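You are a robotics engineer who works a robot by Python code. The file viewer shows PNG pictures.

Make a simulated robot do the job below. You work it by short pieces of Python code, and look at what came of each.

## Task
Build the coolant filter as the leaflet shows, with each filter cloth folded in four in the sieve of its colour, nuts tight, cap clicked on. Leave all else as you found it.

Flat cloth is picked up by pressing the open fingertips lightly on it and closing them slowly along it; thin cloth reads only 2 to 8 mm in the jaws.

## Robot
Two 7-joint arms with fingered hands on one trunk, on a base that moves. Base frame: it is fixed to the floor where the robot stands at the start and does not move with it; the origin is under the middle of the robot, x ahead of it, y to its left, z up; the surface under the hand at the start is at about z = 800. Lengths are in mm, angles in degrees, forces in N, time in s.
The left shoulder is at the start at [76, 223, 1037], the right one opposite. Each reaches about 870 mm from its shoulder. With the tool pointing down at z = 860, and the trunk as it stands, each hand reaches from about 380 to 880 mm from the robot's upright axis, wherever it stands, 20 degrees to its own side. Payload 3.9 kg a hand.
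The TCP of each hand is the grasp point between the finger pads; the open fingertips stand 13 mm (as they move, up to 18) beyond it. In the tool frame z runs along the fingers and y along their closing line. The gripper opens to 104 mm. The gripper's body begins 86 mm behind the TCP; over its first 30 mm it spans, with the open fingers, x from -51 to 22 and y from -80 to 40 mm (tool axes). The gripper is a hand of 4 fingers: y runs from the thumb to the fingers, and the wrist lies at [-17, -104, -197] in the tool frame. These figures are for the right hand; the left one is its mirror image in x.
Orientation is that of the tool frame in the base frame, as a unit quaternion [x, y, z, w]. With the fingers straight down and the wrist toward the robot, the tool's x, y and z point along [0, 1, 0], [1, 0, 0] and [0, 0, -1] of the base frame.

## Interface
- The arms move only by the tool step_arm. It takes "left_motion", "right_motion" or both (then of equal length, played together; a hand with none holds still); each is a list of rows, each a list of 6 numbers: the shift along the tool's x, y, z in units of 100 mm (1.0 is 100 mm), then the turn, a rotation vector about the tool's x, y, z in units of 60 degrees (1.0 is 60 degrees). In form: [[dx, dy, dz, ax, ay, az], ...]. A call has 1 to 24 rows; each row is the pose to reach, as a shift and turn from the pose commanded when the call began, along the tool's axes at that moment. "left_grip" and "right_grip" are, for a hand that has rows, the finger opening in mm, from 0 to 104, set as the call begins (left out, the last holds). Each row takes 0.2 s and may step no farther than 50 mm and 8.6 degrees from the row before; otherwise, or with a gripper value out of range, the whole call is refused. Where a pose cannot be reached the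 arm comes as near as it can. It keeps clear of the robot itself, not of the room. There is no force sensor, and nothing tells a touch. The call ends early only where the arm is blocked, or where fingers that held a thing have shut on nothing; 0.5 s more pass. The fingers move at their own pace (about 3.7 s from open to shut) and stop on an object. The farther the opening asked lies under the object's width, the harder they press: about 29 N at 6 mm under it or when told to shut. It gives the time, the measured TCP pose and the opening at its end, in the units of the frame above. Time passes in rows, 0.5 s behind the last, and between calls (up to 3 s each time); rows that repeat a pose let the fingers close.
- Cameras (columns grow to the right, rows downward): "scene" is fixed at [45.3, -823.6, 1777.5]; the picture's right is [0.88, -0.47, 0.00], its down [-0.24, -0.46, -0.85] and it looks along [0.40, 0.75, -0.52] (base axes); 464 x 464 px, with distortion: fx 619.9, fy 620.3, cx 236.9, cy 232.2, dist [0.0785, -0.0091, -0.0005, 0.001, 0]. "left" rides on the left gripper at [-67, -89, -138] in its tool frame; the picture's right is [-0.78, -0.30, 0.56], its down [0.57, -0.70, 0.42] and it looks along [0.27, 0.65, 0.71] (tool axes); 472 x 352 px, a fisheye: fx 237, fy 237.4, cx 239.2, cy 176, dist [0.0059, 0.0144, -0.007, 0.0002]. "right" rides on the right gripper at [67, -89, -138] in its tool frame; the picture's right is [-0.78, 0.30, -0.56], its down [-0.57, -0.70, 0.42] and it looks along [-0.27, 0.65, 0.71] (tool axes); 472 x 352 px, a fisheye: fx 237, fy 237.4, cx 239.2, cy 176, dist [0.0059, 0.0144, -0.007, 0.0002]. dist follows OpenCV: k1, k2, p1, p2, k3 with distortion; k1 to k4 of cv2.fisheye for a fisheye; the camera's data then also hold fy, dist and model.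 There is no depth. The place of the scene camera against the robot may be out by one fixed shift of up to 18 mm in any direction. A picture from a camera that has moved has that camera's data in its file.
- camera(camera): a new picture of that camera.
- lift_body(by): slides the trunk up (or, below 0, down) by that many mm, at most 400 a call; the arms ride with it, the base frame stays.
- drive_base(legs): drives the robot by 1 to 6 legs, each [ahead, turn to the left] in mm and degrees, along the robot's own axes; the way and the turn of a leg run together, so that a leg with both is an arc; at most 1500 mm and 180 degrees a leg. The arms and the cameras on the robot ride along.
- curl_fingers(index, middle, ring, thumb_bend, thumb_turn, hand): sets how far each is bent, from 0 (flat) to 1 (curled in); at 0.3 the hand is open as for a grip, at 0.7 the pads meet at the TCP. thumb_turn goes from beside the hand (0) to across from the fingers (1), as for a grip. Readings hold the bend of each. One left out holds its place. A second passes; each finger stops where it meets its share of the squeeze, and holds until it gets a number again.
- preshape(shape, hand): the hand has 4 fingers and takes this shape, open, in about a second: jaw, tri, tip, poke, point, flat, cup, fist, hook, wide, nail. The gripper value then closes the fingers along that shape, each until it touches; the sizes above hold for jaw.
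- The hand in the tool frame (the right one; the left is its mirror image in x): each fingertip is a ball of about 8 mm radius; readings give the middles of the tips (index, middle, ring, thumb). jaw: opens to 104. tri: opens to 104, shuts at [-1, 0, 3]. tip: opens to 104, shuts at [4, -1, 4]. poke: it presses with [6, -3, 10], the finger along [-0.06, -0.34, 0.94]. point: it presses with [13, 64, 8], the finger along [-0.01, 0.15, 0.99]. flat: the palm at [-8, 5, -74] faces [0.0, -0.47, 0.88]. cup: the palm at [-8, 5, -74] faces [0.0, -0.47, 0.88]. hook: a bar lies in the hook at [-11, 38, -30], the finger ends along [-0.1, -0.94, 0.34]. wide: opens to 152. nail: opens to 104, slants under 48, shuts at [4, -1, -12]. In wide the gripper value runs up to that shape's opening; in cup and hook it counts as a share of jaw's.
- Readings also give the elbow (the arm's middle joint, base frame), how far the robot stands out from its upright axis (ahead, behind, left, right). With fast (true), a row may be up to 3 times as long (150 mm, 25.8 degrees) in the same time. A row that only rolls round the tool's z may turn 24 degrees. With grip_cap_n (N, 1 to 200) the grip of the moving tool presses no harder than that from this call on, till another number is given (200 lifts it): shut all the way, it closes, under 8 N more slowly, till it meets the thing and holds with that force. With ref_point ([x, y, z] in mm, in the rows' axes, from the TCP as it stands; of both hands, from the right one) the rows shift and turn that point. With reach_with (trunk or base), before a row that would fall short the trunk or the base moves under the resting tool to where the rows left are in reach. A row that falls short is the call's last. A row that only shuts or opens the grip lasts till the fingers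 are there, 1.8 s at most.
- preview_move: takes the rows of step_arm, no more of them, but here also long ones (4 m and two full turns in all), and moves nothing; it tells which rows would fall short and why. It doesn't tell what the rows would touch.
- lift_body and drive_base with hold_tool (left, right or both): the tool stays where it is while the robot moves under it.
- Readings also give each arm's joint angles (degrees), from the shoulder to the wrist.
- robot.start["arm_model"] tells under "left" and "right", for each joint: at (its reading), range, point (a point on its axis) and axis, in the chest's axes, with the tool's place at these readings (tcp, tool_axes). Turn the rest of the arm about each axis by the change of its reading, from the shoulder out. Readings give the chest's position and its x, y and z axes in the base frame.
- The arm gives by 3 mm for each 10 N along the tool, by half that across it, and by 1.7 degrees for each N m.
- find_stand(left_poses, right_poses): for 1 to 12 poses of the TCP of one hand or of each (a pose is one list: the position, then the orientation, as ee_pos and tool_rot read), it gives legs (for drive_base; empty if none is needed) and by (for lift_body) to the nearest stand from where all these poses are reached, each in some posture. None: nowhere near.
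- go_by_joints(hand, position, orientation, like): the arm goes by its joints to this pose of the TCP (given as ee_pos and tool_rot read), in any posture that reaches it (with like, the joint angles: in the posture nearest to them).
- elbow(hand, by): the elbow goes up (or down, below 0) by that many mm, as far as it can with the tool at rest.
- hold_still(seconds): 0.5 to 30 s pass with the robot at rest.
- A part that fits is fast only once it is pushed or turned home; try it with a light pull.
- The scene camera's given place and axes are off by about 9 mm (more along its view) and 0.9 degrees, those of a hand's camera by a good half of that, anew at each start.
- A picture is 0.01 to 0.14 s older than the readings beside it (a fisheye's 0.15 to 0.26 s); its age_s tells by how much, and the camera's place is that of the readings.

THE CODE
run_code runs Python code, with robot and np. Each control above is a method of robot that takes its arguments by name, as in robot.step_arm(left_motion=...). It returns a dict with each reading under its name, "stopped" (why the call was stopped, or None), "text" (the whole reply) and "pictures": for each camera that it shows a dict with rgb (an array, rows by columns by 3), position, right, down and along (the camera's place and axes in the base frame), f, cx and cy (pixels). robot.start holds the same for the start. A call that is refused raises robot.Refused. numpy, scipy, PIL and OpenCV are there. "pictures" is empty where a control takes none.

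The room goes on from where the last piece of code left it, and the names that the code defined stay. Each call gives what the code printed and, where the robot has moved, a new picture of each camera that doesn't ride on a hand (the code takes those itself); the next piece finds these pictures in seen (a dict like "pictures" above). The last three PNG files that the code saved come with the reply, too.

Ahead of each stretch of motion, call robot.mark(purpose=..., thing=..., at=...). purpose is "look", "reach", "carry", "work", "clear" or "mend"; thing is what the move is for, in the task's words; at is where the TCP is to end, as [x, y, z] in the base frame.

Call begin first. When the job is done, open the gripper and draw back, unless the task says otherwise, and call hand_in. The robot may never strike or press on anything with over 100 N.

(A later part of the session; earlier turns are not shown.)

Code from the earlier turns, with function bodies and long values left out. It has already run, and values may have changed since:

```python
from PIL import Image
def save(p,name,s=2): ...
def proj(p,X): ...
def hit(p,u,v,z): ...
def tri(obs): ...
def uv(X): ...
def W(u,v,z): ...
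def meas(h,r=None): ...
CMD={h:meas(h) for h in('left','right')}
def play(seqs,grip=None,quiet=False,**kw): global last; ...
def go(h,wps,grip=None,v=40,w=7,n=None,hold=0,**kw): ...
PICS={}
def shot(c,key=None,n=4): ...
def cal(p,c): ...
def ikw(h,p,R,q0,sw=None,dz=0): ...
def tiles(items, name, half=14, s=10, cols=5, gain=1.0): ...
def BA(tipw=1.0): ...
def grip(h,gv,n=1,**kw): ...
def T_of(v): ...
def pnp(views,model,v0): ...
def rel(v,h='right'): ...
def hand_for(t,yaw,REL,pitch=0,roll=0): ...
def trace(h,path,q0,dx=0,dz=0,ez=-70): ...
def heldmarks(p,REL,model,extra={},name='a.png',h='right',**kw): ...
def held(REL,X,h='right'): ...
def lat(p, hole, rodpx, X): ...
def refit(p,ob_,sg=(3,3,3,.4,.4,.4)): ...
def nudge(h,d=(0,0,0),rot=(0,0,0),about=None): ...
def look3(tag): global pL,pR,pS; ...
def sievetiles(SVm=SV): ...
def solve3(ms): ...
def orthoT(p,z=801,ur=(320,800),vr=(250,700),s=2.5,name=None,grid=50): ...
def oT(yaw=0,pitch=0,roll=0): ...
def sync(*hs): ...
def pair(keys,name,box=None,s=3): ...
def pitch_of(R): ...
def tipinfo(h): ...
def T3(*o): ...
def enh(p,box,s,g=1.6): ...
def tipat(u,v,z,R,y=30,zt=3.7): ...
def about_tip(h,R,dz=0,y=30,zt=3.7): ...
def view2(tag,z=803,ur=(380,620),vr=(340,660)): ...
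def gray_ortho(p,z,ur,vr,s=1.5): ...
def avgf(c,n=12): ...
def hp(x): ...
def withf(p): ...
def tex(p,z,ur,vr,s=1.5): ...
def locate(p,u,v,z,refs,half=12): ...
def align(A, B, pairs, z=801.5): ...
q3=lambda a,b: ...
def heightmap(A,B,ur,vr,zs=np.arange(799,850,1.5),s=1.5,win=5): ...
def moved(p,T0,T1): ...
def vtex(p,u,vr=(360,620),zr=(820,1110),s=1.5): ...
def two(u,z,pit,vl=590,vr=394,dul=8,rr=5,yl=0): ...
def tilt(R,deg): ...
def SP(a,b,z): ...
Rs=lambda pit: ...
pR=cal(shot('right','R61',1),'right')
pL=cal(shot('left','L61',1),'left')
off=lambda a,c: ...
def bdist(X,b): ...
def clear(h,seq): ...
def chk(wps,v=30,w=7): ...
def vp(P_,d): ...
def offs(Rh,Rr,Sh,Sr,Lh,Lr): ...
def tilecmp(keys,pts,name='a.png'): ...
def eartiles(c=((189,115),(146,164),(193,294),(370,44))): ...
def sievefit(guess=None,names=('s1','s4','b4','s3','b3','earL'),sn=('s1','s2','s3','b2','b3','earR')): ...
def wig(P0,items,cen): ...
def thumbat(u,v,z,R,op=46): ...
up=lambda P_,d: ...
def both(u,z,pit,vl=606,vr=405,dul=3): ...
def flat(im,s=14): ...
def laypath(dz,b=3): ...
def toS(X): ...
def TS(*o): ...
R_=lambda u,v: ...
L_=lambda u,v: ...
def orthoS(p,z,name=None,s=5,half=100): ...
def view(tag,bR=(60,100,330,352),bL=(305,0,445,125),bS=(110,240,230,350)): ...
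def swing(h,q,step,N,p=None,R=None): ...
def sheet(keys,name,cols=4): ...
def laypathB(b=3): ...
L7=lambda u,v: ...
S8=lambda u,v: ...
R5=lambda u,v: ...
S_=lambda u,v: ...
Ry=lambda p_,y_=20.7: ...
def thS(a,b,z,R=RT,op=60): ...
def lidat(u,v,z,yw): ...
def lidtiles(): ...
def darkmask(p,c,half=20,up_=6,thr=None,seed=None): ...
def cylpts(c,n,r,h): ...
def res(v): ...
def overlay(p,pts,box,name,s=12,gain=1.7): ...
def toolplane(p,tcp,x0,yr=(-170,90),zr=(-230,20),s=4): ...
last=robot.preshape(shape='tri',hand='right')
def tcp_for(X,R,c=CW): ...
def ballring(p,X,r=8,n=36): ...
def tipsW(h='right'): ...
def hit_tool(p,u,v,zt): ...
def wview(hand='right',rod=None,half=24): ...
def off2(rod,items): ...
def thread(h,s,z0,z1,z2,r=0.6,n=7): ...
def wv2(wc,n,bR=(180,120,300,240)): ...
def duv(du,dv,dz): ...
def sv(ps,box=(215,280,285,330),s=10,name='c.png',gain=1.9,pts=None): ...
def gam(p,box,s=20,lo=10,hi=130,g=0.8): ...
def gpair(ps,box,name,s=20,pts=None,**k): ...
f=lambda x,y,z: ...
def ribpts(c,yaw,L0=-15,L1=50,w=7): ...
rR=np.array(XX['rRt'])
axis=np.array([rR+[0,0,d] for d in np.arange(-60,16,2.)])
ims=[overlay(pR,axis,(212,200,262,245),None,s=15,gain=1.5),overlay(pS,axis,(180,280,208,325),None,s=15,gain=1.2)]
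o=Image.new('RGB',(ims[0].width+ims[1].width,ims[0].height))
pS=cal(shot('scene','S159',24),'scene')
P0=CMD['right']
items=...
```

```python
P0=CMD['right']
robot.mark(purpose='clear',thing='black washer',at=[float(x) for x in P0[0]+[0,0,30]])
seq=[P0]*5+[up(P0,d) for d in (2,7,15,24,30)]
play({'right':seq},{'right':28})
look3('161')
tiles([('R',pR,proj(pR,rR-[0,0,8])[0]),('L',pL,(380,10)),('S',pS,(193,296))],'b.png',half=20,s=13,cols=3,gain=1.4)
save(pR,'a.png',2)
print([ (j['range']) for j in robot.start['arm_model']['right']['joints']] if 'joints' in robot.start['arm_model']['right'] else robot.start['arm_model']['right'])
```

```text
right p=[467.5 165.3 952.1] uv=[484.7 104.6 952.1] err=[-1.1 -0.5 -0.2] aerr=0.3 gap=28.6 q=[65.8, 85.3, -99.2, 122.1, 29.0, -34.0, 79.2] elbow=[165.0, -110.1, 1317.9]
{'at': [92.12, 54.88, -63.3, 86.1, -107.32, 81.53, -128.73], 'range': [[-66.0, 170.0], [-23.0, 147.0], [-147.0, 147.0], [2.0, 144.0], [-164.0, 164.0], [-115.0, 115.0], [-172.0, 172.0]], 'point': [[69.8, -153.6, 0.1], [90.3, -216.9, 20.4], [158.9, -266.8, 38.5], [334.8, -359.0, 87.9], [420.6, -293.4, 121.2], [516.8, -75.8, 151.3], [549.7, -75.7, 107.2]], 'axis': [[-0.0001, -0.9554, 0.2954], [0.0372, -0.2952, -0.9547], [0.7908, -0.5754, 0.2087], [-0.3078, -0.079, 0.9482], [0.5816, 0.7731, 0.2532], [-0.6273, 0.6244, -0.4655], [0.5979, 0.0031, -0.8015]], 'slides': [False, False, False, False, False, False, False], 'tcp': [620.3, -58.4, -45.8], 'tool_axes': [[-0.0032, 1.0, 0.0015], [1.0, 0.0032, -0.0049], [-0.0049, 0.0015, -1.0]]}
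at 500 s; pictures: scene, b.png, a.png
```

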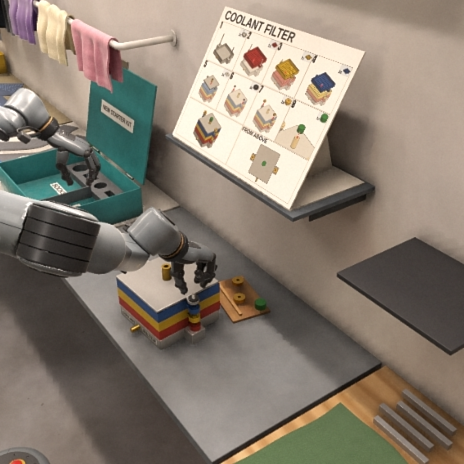

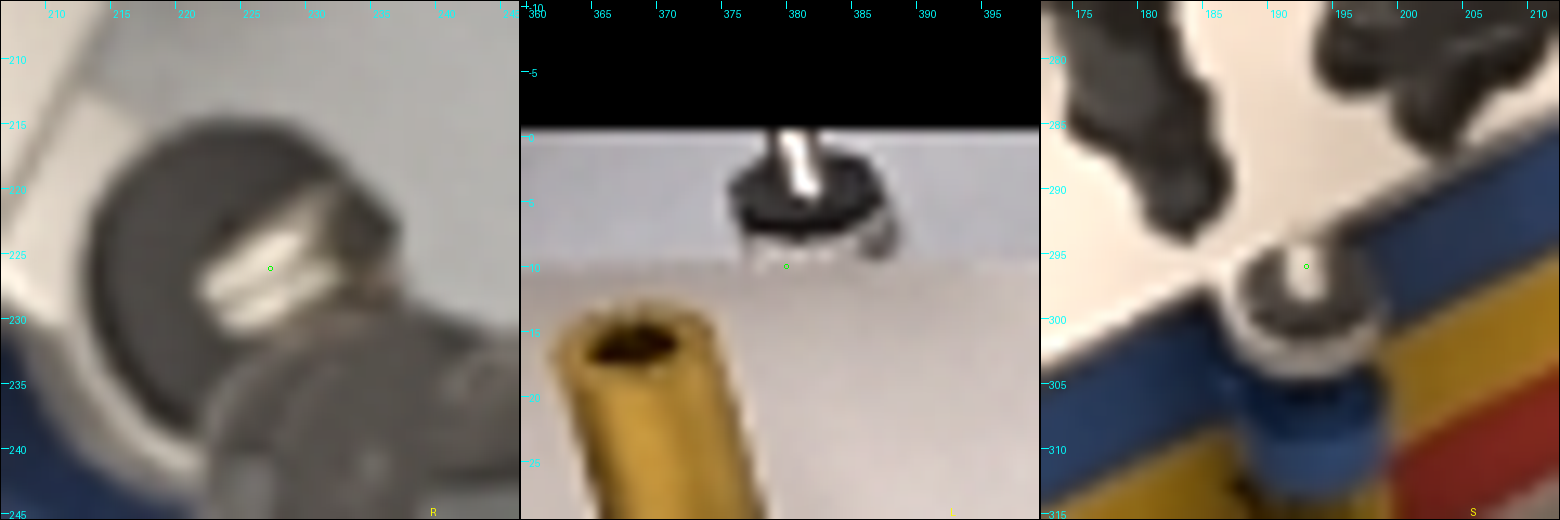

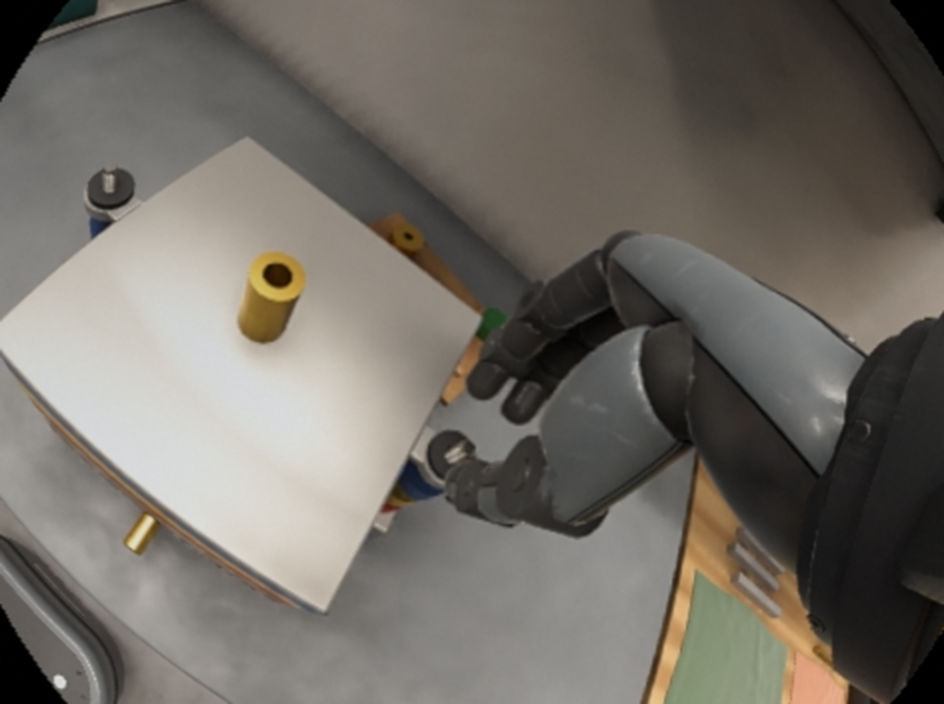

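```python
pS=cal(shot('scene','S161',24),'scene')
tiles([('S n1',pS,(239,280)),('S n2',pS,(239,297)),('S cap',pS,(260,303)),('R n1',pR,(203,118)),('L n1',pL,(300,63))],'b.png',half=14,s=11,cols=5,gain=1.3)
Image.fromarray(enh(pS,(210,265,280,330),14)).save('c.png')
q0=np.array(last['right_joint angles'])
def scan(X,yaws,dz=0,q=q0):
    out=[]
    for y in yaws:
        q,e,el=ikw('right',X,oT(y),q,dz=dz); out.append((y,round(e,1),q.round(0).astype(int).tolist(),uv(el).round(0).tolist()))
    return out
for nm,X in (('rodR',W(487,103,932)),('rodL',W(468,305,932))):
    print(nm)
    for r in scan(X,[10,-15,-40,-60,-80,-100]): print(r)
    for r in scan(X,[30,60,90,110,130,150]): print(r)
for nm,X,ys in (('n2',W(641,148,820),[10,40,55,66,80]),('n1',W(676,208,820),[0,20,40,66])):
    for dz in (0,-80):
        print(nm,dz)
        for r in scan(X,ys,dz): print(r)
```

```text
rodR
(10, np.float64(0.0), [63, 83, -99, 119, 25, -34, 80], [158.0, -128.0, 1306.0])
(-15, np.float64(0.0), [61, 78, -95, 122, 24, -57, 102], [174.0, -119.0, 1287.0])
(-40, np.float64(0.0), [61, 70, -92, 120, 32, -77, 120], [203.0, -100.0, 1268.0])
(-60, np.float64(0.0), [62, 63, -88, 115, 42, -90, 134], [225.0, -79.0, 1253.0])
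(-80, np.float64(0.0), [61, 57, -84, 109, 52, -101, 148], [243.0, -58.0, 1238.0])
(-100, np.float64(0.0), [61, 51, -79, 101, 62, -108, 162], [256.0, -38.0, 1224.0])
(30, np.float64(0.0), [74, 83, -111, 116, 37, -17, 56], [165.0, -122.0, 1330.0])
(60, np.float64(0.0), [98, 71, -144, 100, 18, 20, 63], [219.0, -76.0, 1378.0])
(90, np.float64(0.0), [96, 62, -144, 83, 7, 46, 54], [252.0, -49.0, 1364.0])
(110, np.float64(0.0), [94, 55, -144, 72, 2, 60, 44], [273.0, -24.0, 1351.0])
(130, np.float64(0.0), [93, 48, -144, 63, -4, 72, 33], [291.0, 1.0, 1337.0])
(150, np.float64(0.0), [92, 42, -144, 56, -12, 81, 21], [304.0, 26.0, 1326.0])
rodL
(10, np.float64(0.0), [68, 54, -98, 119, 24, -60, 94], [262.0, -40.0, 1252.0])
(-15, np.float64(0.0), [67, 46, -94, 117, 29, -81, 113], [277.0, -9.0, 1229.0])
(-40, np.float64(0.0), [65, 37, -89, 110, 37, -98, 130], [288.0, 29.0, 1205.0])
(-60, np.float64(0.0), [63, 30, -83, 103, 44, -109, 144], [291.0, 58.0, 1186.0])
(-80, np.float64(0.0), [69, 26, -85, 95, 60, -112, 162], [306.0, 86.0, 1206.0])
(-100, np.float64(29.7), [72, 20, -83, 79, 72, -112, 169], [312.0, 118.0, 1212.0])
(30, np.float64(0.0), [71, 58, -100, 118, 27, -42, 76], [253.0, -54.0, 1269.0])
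(60, np.float64(0.0), [89, 56, -119, 113, 47, -13, 45], [273.0, -28.0, 1339.0])
(90, np.float64(0.0), [106, 40, -144, 97, 31, 26, 52], [303.0, 57.0, 1391.0])
(110, np.float64(0.0), [104, 35, -144, 84, 17, 43, 52], [313.0, 76.0, 1374.0])
(130, np.float64(0.0), [102, 29, -144, 73, 9, 58, 44], [321.0, 102.0, 1356.0])
(150, np.float64(0.0), [100, 23, -144, 62, 1, 71, 35], [326.0, 130.0, 1337.0])
n2 0
(10, np.float64(0.0), [61, 44, -97, 68, 42, -24, 66], [267.0, -8.0, 1200.0])
(40, np.float64(0.0), [61, 40, -85, 57, 103, -25, -24], [276.0, 8.0, 1199.0])
(55, np.float64(0.0), [59, 32, -70, 40, 112, -43, -58], [282.0, 42.0, 1179.0])
(66, np.float64(6.0), [59, 20, -40, 21, 91, -59, -78], [293.0, 96.0, 1172.0])
(80, np.float64(25.0), [60, 20, -39, 21, 91, -66, -89], [295.0, 96.0, 1176.0])
n2 -80
(10, np.float64(0.0), [71, 53, -100, 82, 48, -29, 65], [267.0, -34.0, 1180.0])
(40, np.float64(0.0), [74, 51, -96, 73, 105, -24, -13], [278.0, -21.0, 1190.0])
(55, np.float64(0.0), [67, 47, -81, 61, 116, -40, -45], [279.0, -10.0, 1160.0])
(66, np.float64(0.0), [66, 41, -74, 50, 120, -51, -62], [288.0, 14.0, 1147.0])
(80, np.float64(0.9), [66, 22, -39, 21, 92, -74, -85], [308.0, 93.0, 1129.0])
n1 0
(0, np.float64(0.0), [65, 29, -100, 54, 45, -31, 75], [293.0, 62.0, 1188.0])
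(20, np.float64(0.0), [68, 30, -103, 53, 69, -18, 39], [298.0, 62.0, 1200.0])
(40, np.float64(0.0), [62, 23, -75, 35, 100, -32, -31], [294.0, 91.0, 1176.0])
(66, np.float64(27.9), [62, 15, -44, 21, 91, -53, -71], [298.0, 124.0, 1176.0])
n1 -80
(0, np.float64(0.0), [72, 40, -97, 71, 48, -39, 74], [296.0, 25.0, 1159.0])
(20, np.float64(0.0), [74, 41, -99, 69, 65, -26, 43], [297.0, 20.0, 1170.0])
(40, np.float64(0.0), [74, 38, -94, 59, 105, -28, -13], [303.0, 35.0, 1170.0])
(66, np.float64(3.2), [68, 17, -44, 21, 91, -61, -68], [311.0, 122.0, 1129.0])
at 500 s; pictures: b.png, c.png
```

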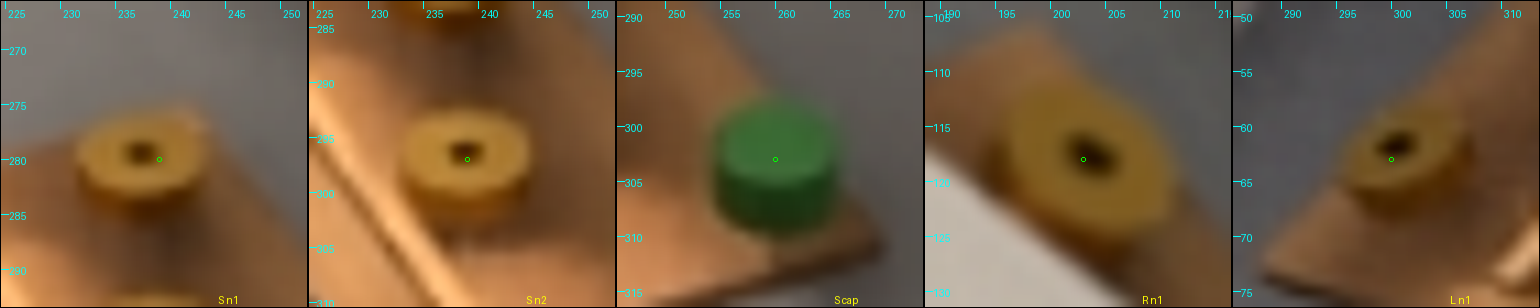

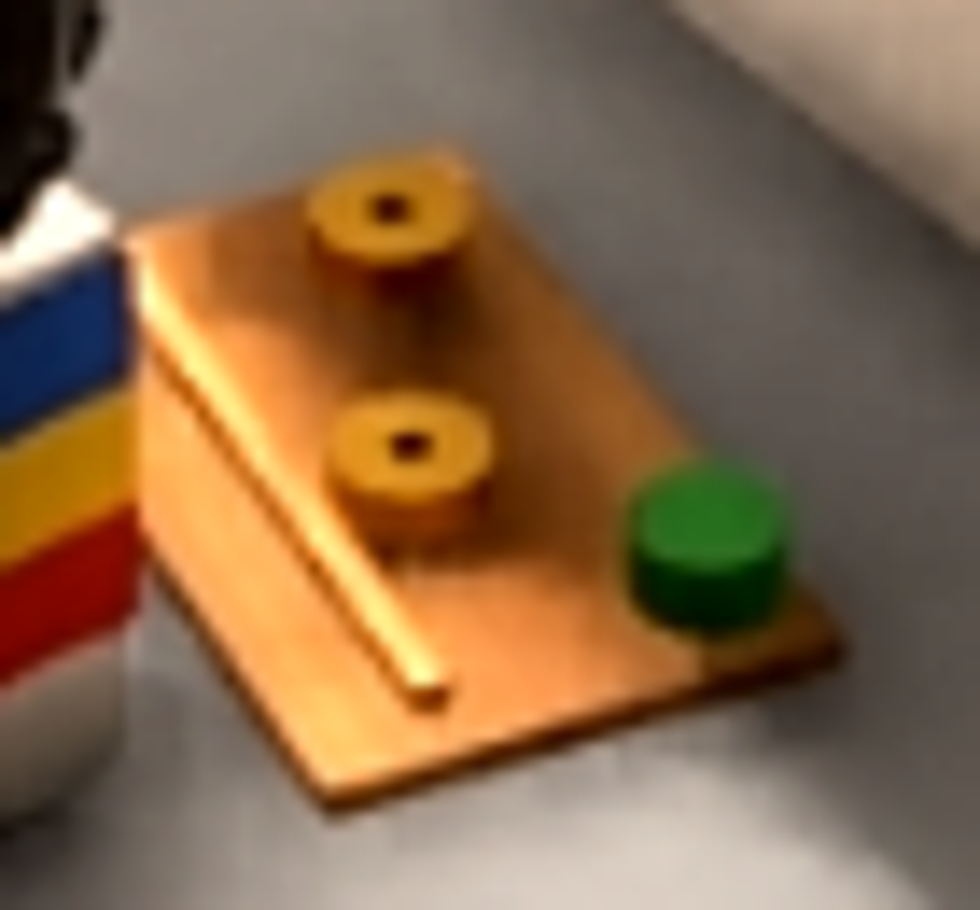

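```python
X,res=tri([(pS,237.4,279.5),(pR,203.6,117.7),(pL,300.5,61.7)]); print('n1',uv(X),res)
for z in (816,819,822): print(z,'n1',uv(hit(pS,237.4,279.5,z)),uv(hit(pR,203.6,117.7,z)),'n2',uv(hit(pS,238.9,296.4,z)),'cap',uv(hit(pS,260,301.6,z)),'rib',uv(hit(pS,210+428/14-.5,265+675/14-.5,z-8)),uv(hit(pS,210+150/14-.5,265+290/14-.5,z-8)))
p=cal(PICS['R148'],'right') if False else PICS['R148']
tiles([('n1',PICS['R148'],(173,100)),('n2',PICS['R148'],(200,163)),('n1 155',PICS['R155'],(188,110))],'b.png',half=26,s=10,cols=3,gain=1.9)
print([k for k in PICS if k.startswith('R14')])
```

```text
n1 [676.5 204.7 825.5] [1.  1.2 0.5]
816 n1 [683.1 213.7 816. ] [688.  207.7 816. ] n2 [646.  154.3 816. ] cap [676.3 108.  816. ] rib [617.8 109.3 808. ] [639.4 227.8 808. ]
819 n1 [680.7 210.4 819. ] [684.7 207.1 819. ] n2 [643.8 151.1 819. ] cap [674. 105. 819.] rib [615.7 106.4 811. ] [637.2 224.4 811. ]
822 n1 [678.4 207.1 822. ] [681.4 206.5 822. ] n2 [641.6 148.  822. ] cap [671.7 102.  822. ] rib [613.6 103.4 814. ] [635.  221.1 814. ]
['R14', 'R140', 'R141', 'R142', 'R143', 'R144', 'R145', 'R146', 'R147', 'R148', 'R149']
at 500 s; pictures: b.png
```

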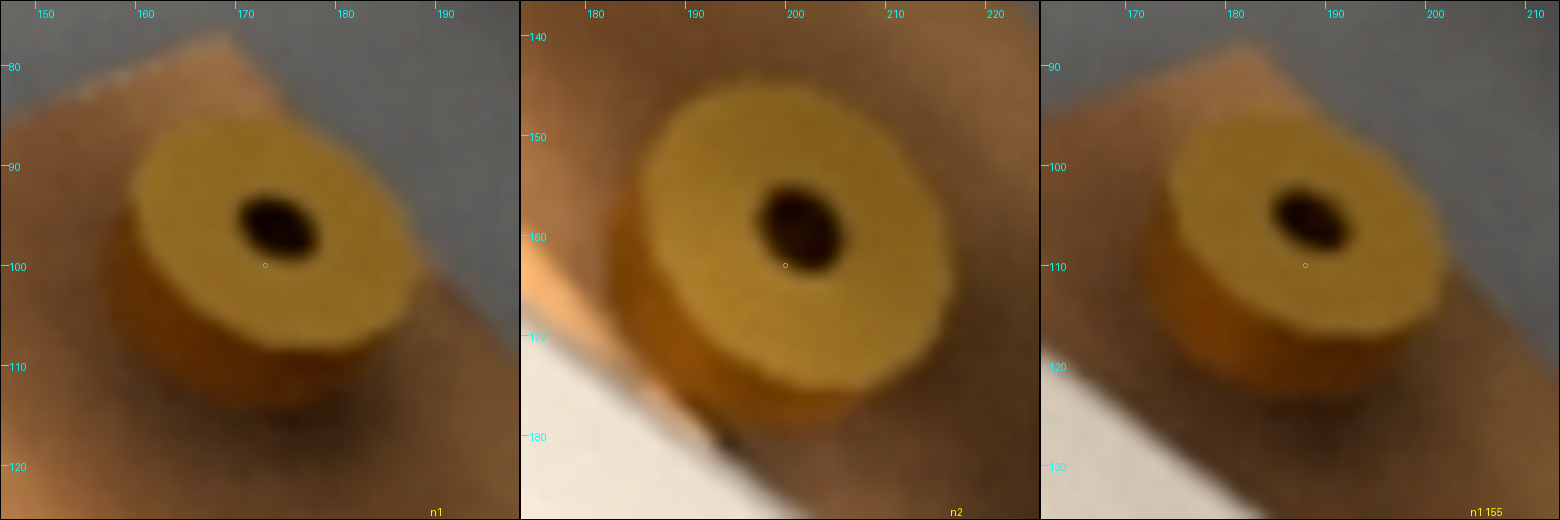

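```python
print([l for l in last['text'].split('\n') if 'allow' in l])
RN=oT(28,-2); cN=np.array([-0.8,0.5,3.3])
N2=W(639.6,145,822.2)
G=tcp_for(N2+[0.5,1.2,0.3],RN,cN)
wps=[(W(560,120,946),oT(17,0,1)),(W(626,140,931),oT(26,-2)),up(G,72),up(G,36)]
chk({'right':wps})
robot.mark(purpose='reach',thing='nut',at=[float(x) for x in G[0]])
go('right',wps,grip=37,v=26)
look3('162')
T=tipsW(); print([uv(t) for t in T]); print(last['right_fingertips'])
nz=np.array([0,0,1.])
overlay(pR,np.r_[cylpts(W(639.6,145,820.3),nz,14.5,9.4),cylpts(W(676.5,204.7,820.6),nz,14.5,9.4)],(130,100,290,280),'a.png',s=6,gain=1.9)
```

```text
["right joints allow a turn about the tool's z of: [120.0, -20.0]"]
right close: {('wrist', 'shelf'): 9}
9 rows; every row is in reach
right fingertips at the last pose, as now bent (base frame): [[628.0, 246.0, 857.0], [639.0, 229.0, 857.0], [628.0, 198.0, 916.0], [596.0, 212.0, 859.0]]
right p=[615.1 225.7 861.4] uv=[638.8 145.7 861.4] err=[-0.6 -1.  -0.4] aerr=0.1 gap=37.4 q=[76.5, 46.8, -110.9, 72.8, 83.8, -14.9, 24.0] elbow=[285.9, 33.0, 1268.1]
[array([657.5, 165.8, 856. ]), array([666.6, 147.6, 857.2]), array([648.5, 115.9, 916. ]), array([615.4, 133.3, 859.4])]
[[9.0, 26.1, 4.5], [-11.4, 25.6, 3.3], [-30.9, -7.3, -54.4], [0.0, -26.4, 2.9]]
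at 502 s; pictures: scene, a.png
```

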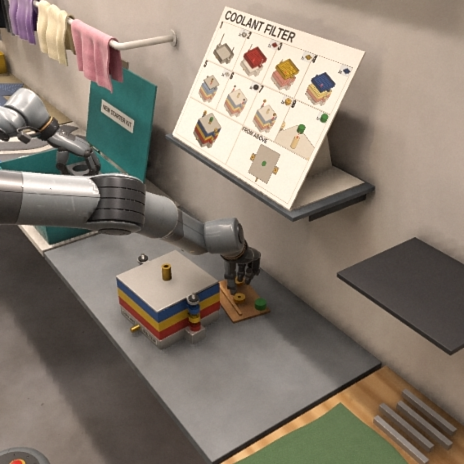

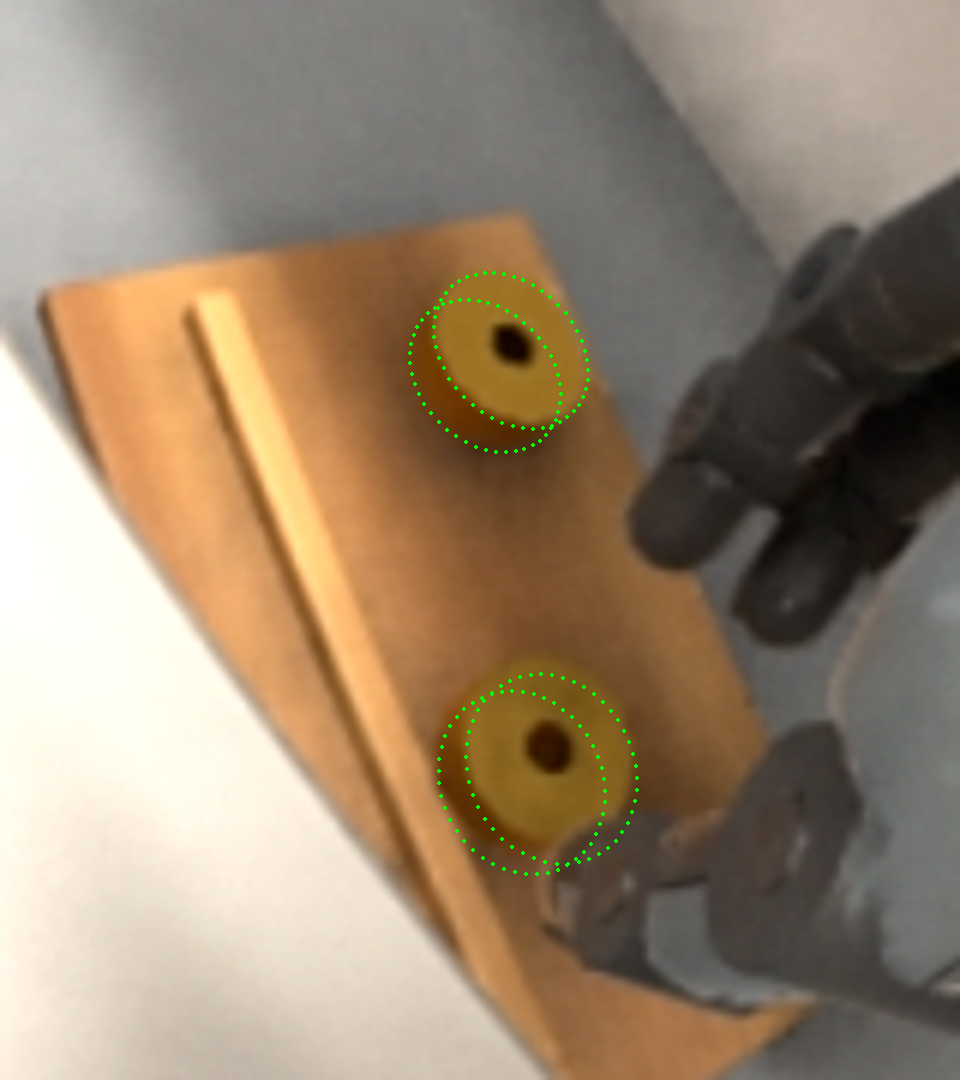

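```python
a=(pR,130+549/6-.5,100+747/6-.5); b=(pR,130+512/6-.5,100+344/6-.5)
X,res=tri([a,(pS,238.9,296.4)]); print('n2',uv(X),res)
X,res=tri([b,(pS,237.4,279.5),(PICS['R155'],188.6,105.4),(PICS['R161'],203.6,117.7)]); print('n1',uv(X),res)
X,res=tri([b,(PICS['R155'],188.6,105.4),(PICS['R161'],203.6,117.7)]); print('n1 R only',uv(X),res)
for z in (821,823,825): print(z,uv(hit(*a,z)),uv(hit(*b,z)))
# rib top corners at its left end, in two right pictures
r1=(pR,130+213/6-.5,100+294/6-.5)
for z in (812,814,816): print('rib',z,uv(hit(*r1,z)),uv(hit(pR,130+520/6-.5,100+990/6-.5,z)))
Image.fromarray(enh(pS,(210,250,280,330),12)).save('c.png')
```

```text
n2 [641.9 147.8 822.4] [0.5 0.5]
n1 [678.4 205.7 825.3] [1.2 2.1 1.9 2.5]
n1 R only [674.4 204.7 830.3] [1.3 1.8 2. ]
821 [643.4 147.6 821. ] [680.5 206.5 821. ]
823 [642.1 147.8 823. ] [678.8 206.1 823. ]
825 [640.8 148.  825. ] [677.1 205.6 825. ]
rib 812 [640.3 237.1 812. ] [620.7 119.4 812. ]
rib 814 [639.1 236.3 814. ] [619.7 119.9 814. ]
rib 816 [637.9 235.6 816. ] [618.7 120.3 816. ]
at 502 s; pictures: c.png
```

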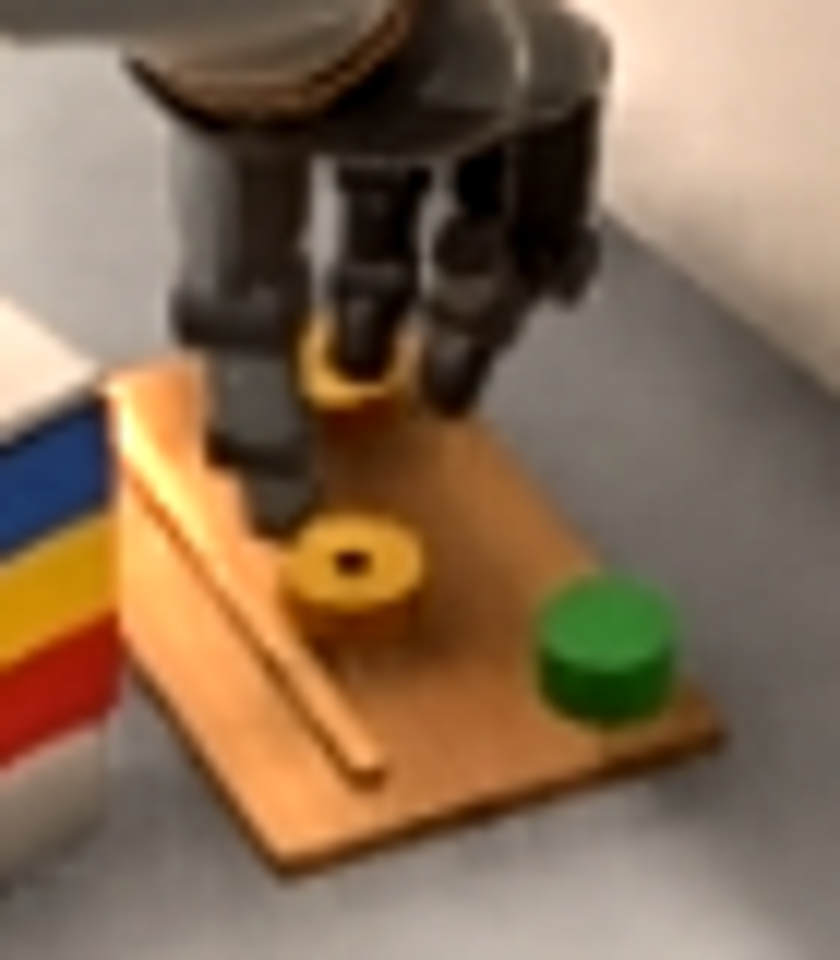

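```python
t,R=meas('right'); err=t-CMD['right'][0]
N2=W(641,148,822.0)
G=tcp_for(N2-err,RN,cN)
robot.mark(purpose='reach',thing='nut',at=[float(x) for x in G[0]])
go('right',[up(G,16),G],v=10)
T=tipsW(); print([uv(t) for t in T]); print(last['right_fingertips'])
look3('163')
overlay(pR,np.r_[cylpts(W(641,148,820.3),nz,14.5,9.4)],(190,160,300,270),'a.png',s=8,gain=1.9)
Image.fromarray(enh(pS,(215,270,275,325),14)).save('c.png')
```

```text
right p=[616.  228.9 826. ] uv=[640.1 148.8 826. ] err=[-0.8 -0.8  0.3] aerr=0.1 gap=37.4 q=[72.1, 41.8, -109.5, 65.5, 86.4, -13.6, 19.5] elbow=[287.0, 48.9, 1239.0]
[array([658.7, 168.9, 820.6]), array([667.9, 150.7, 821.8]), array([649.9, 119. , 880.6]), array([615.2, 135.7, 823.8])]
[[9.0, 26.1, 4.5], [-11.4, 25.6, 3.3], [-30.9, -7.3, -54.4], [0.2, -28.0, 3.2]]
at 504 s; pictures: scene, a.png, c.png
```

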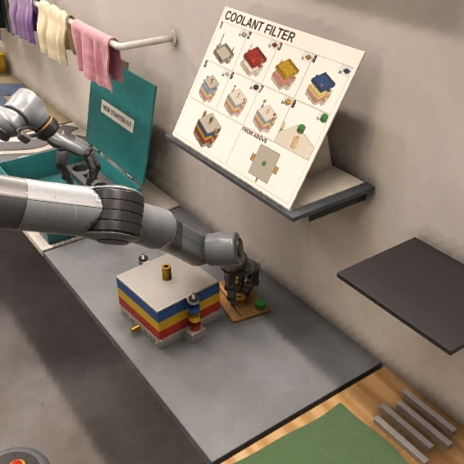

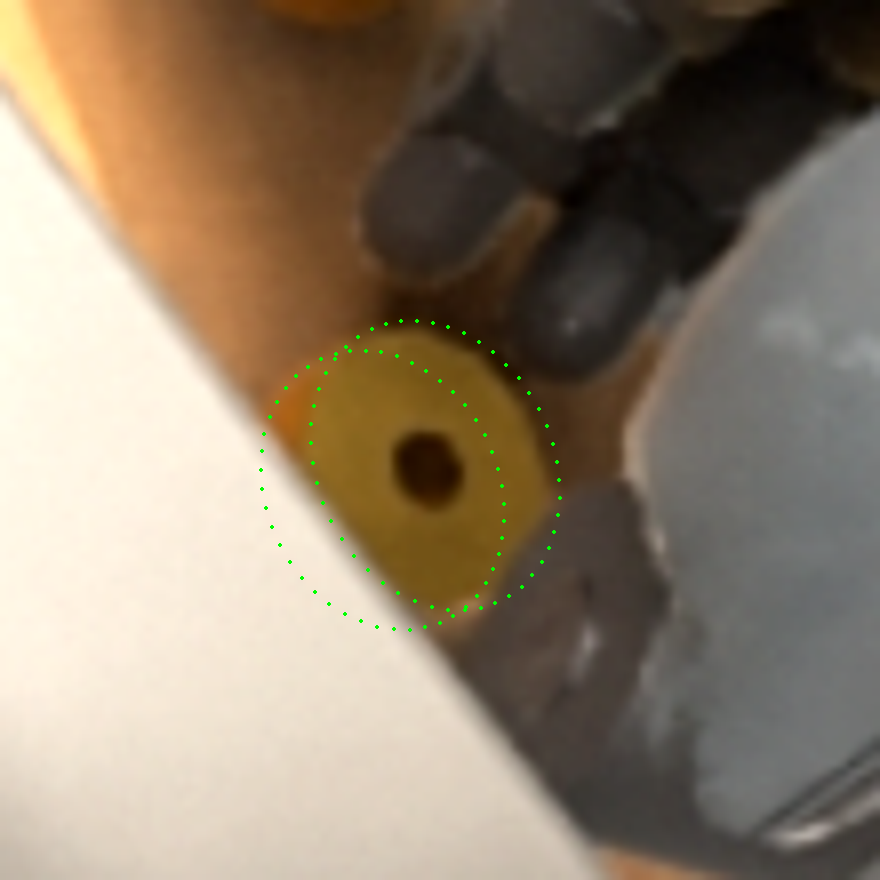

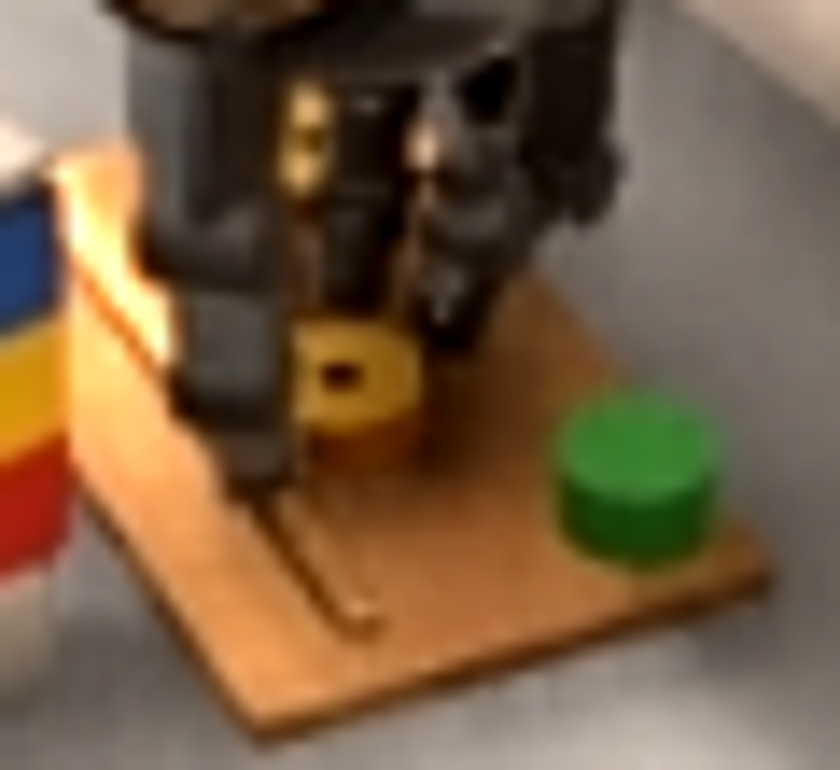

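```python
p2=PICS['R162']; p3=PICS['R163']
X,res=tri([(p2,221.0,224.0),(p3,243.0,218.25)]); print('n2 R-only',uv(X),res)
X,res=tri([(p2,221.0,224.0),(p3,243.0,218.25),(pS,238.9,296.4)]); print('n2 all',uv(X),res)
save(p3,'a.png',3)
```

```text
n2 R-only [652.9 149.8 814.1] [0.1 0.1]
n2 all [646.1 150.7 821. ] [2.  1.1 3.1]
at 504 s; pictures: a.png
```

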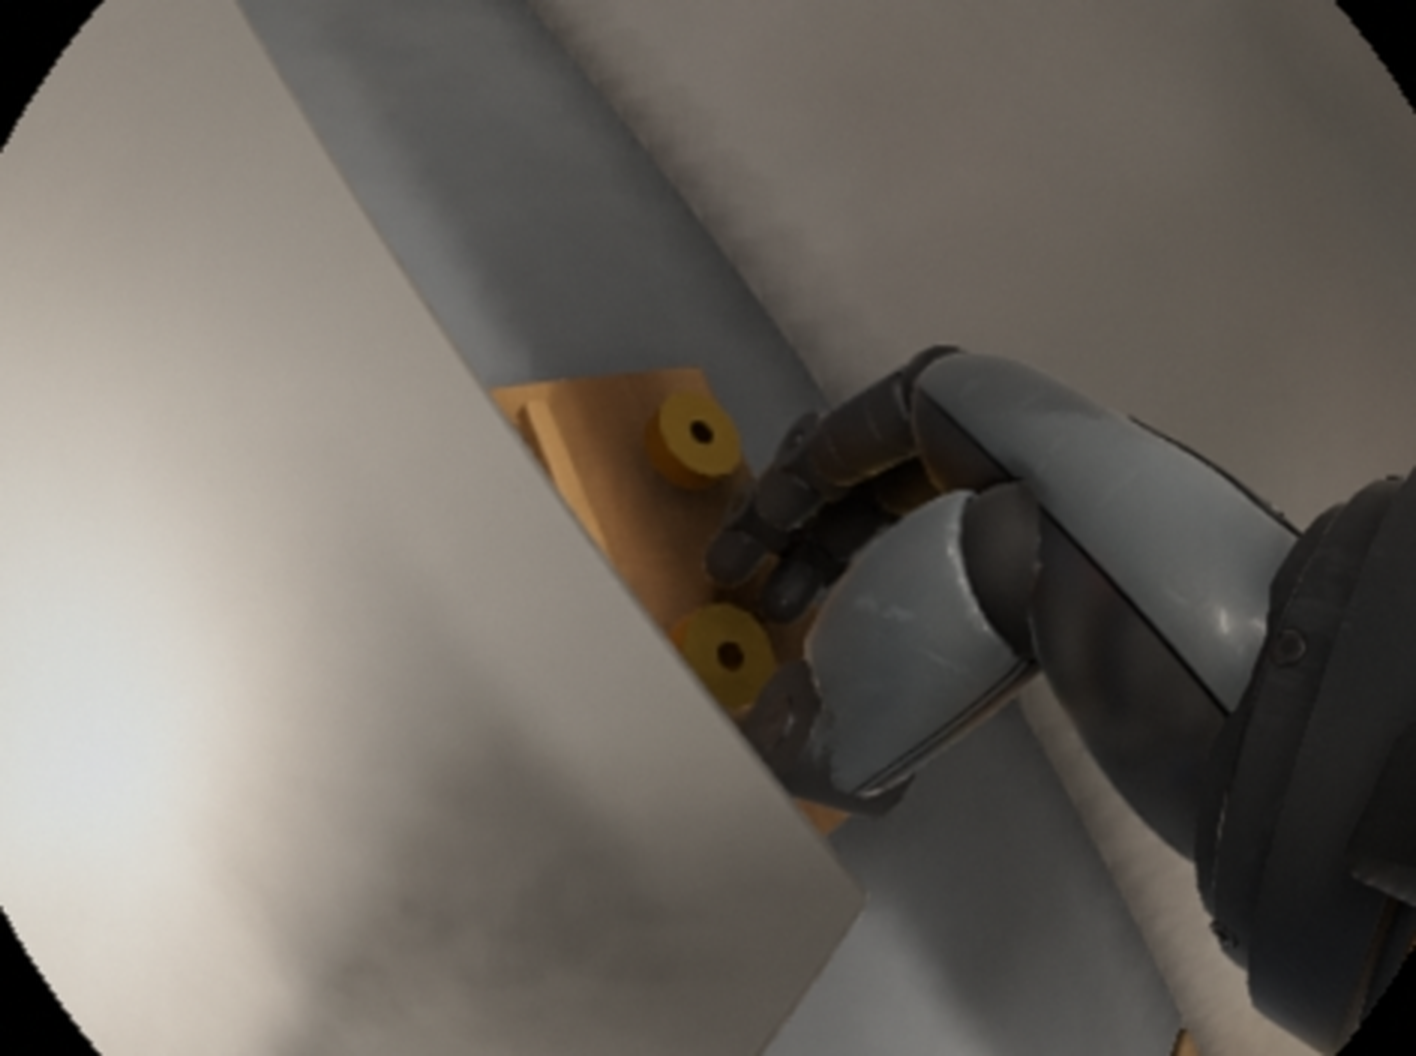

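```python
C=lambda k: cal(PICS[k],{'R':'right','L':'left','S':'scene'}[k[0]])
p2=C('R162'); p3=C('R163')
X,res=tri([(p2,221.0,224.0),(p3,243.0,218.25)]); print('n2 R-only',uv(X),res)
X,res=tri([(p2,221.0,224.0),(p3,243.0,218.25),(pS,238.9,296.4)]); print('n2 all',uv(X),res)
tiles([('162',p2,(165,149)),('163',p3,(179,134)),('162',p2,(215,157)),('163',p3,(233.5,143.5))],'a.png',half=14,s=14,cols=4,gain=1.6)
X,res=tri([(p2,214.8,156.8),(p3,233.3,143.3),(C('R155'),188.6,105.4),(C('R161'),203.6,117.7)]); print('n1 R',uv(X),res)
X,res=tri([(p2,214.8,156.8),(p3,233.3,143.3),(C('R155'),188.6,105.4),(C('R161'),203.6,117.7),(pS,237.4,279.5)]); print('n1 R+S',uv(X),res)
```

```text
n2 R-only [647.5 146.9 814.5] [0.1 0.1]
n2 all [641.8 147.8 822.3] [0.7 0.3 0.4]
n1 R [680.2 206.1 821.5] [0.4 1.1 0.8 1.2]
n1 R+S [677.7 205.6 823.7] [0.5 1.  0.9 1.3 0.5]
at 504 s; pictures: a.png
```

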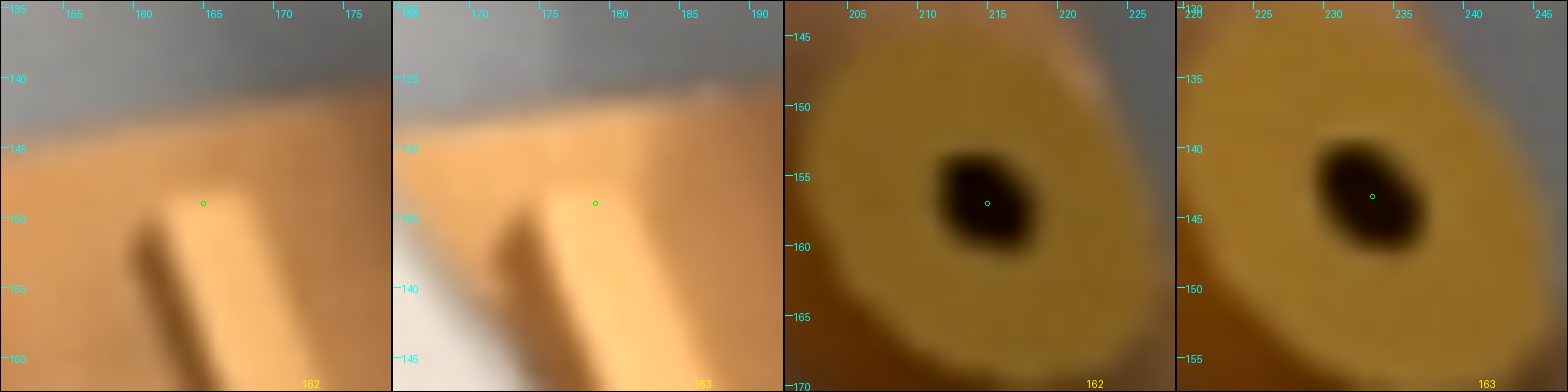

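```python
P0=CMD['right']; P1=(P0[0]+duv(0.6,0,0.3),P0[1])
play({'right':[P1,P1,P1,P1]},{'right':0},grip_cap_n=16)
T=tipsW(); print([uv(t) for t in T]); print(last['right_fingertips'])
look3('164')
overlay(pR,np.r_[cylpts(W(641.8,147.8,818),nz,14.5,9.4)],(190,160,300,270),'a.png',s=8,gain=1.9)
Image.fromarray(enh(pS,(215,270,275,325),14)).save('c.png')
```

```text
right p=[617.5 228.9 828.3] uv=[641.6 148.6 828.3] err=[ 0.1 -0.9  2.3] aerr=0.1 gap=18.7 q=[72.2, 41.8, -109.2, 65.4, 87.0, -13.8, 18.9] elbow=[287.0, 48.9, 1239.0]
[array([649.2, 162.1, 824.2]), array([659.3, 145.5, 824.9]), array([651.6, 119.6, 891.2]), array([627. , 141.6, 826.2])]
[[8.4, 13.2, 3.6], [-11.0, 14.3, 2.9], [-30.4, -6.9, -62.6], [0.7, -16.1, 2.7]]
at 506 s; pictures: scene, a.png, c.png
```

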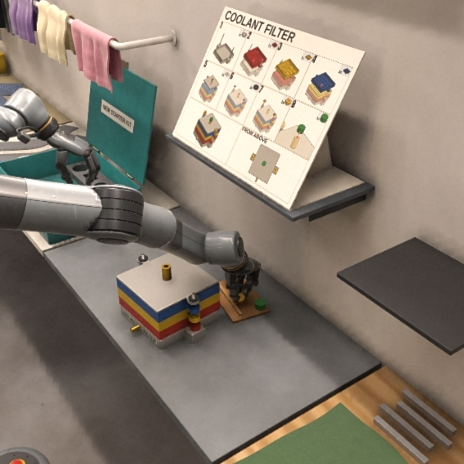

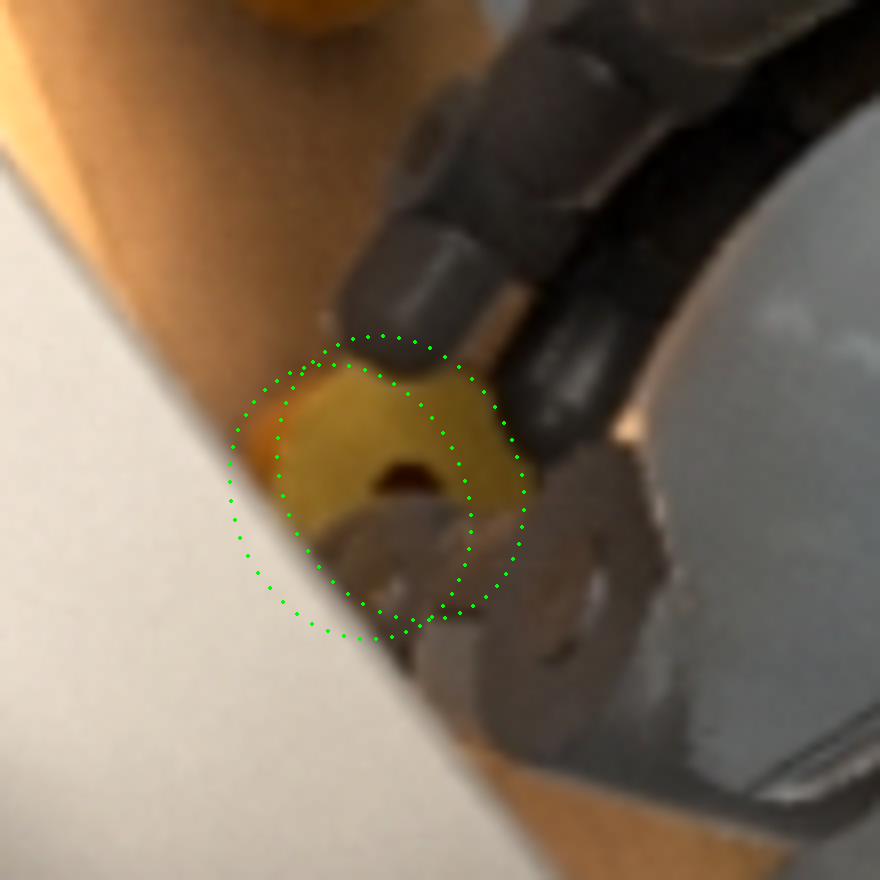

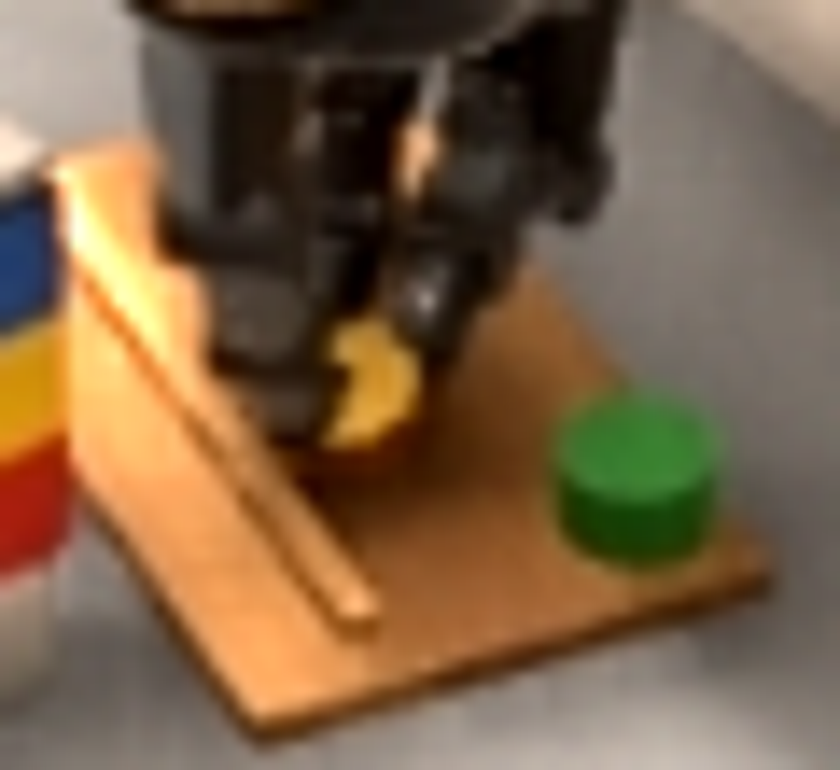

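```python
P0=CMD['right']
robot.mark(purpose='mend',thing='nut',at=[float(x) for x in P0[0]+[0,0,12]])
play({'right':[up(P0,d) for d in (1,1.8,2.3,2.6,3,3.5,5,8,12)]},{'right':38})
T=tipsW(); print([uv(t) for t in T]); print(last['right_fingertips'])
look3('165')
overlay(pR,np.r_[cylpts(W(641.8,147.8,818),nz,14.5,9.4)],(180,160,290,270),'a.png',s=8,gain=1.9)
Image.fromarray(enh(pS,(215,270,275,325),14)).save('c.png')
```

```text
right p=[617.  227.8 837.7] uv=[640.9 147.6 837.7] err=[-0.4 -2.  -0.3] aerr=0.1 gap=37.7 q=[73.2, 43.4, -109.4, 67.7, 85.4, -14.3, 20.8] elbow=[287.0, 44.2, 1246.9]
[array([660.4, 167.6, 833.3]), array([669.9, 149.2, 832. ]), array([651. , 119.4, 892.2]), array([616.4, 133.9, 836. ])]
[[8.6, 26.7, 3.4], [-12.1, 26.5, 4.7], [-29.5, -6.3, -54.3], [-0.6, -28.0, 2.7]]
at 508 s; pictures: scene, a.png, c.png
```

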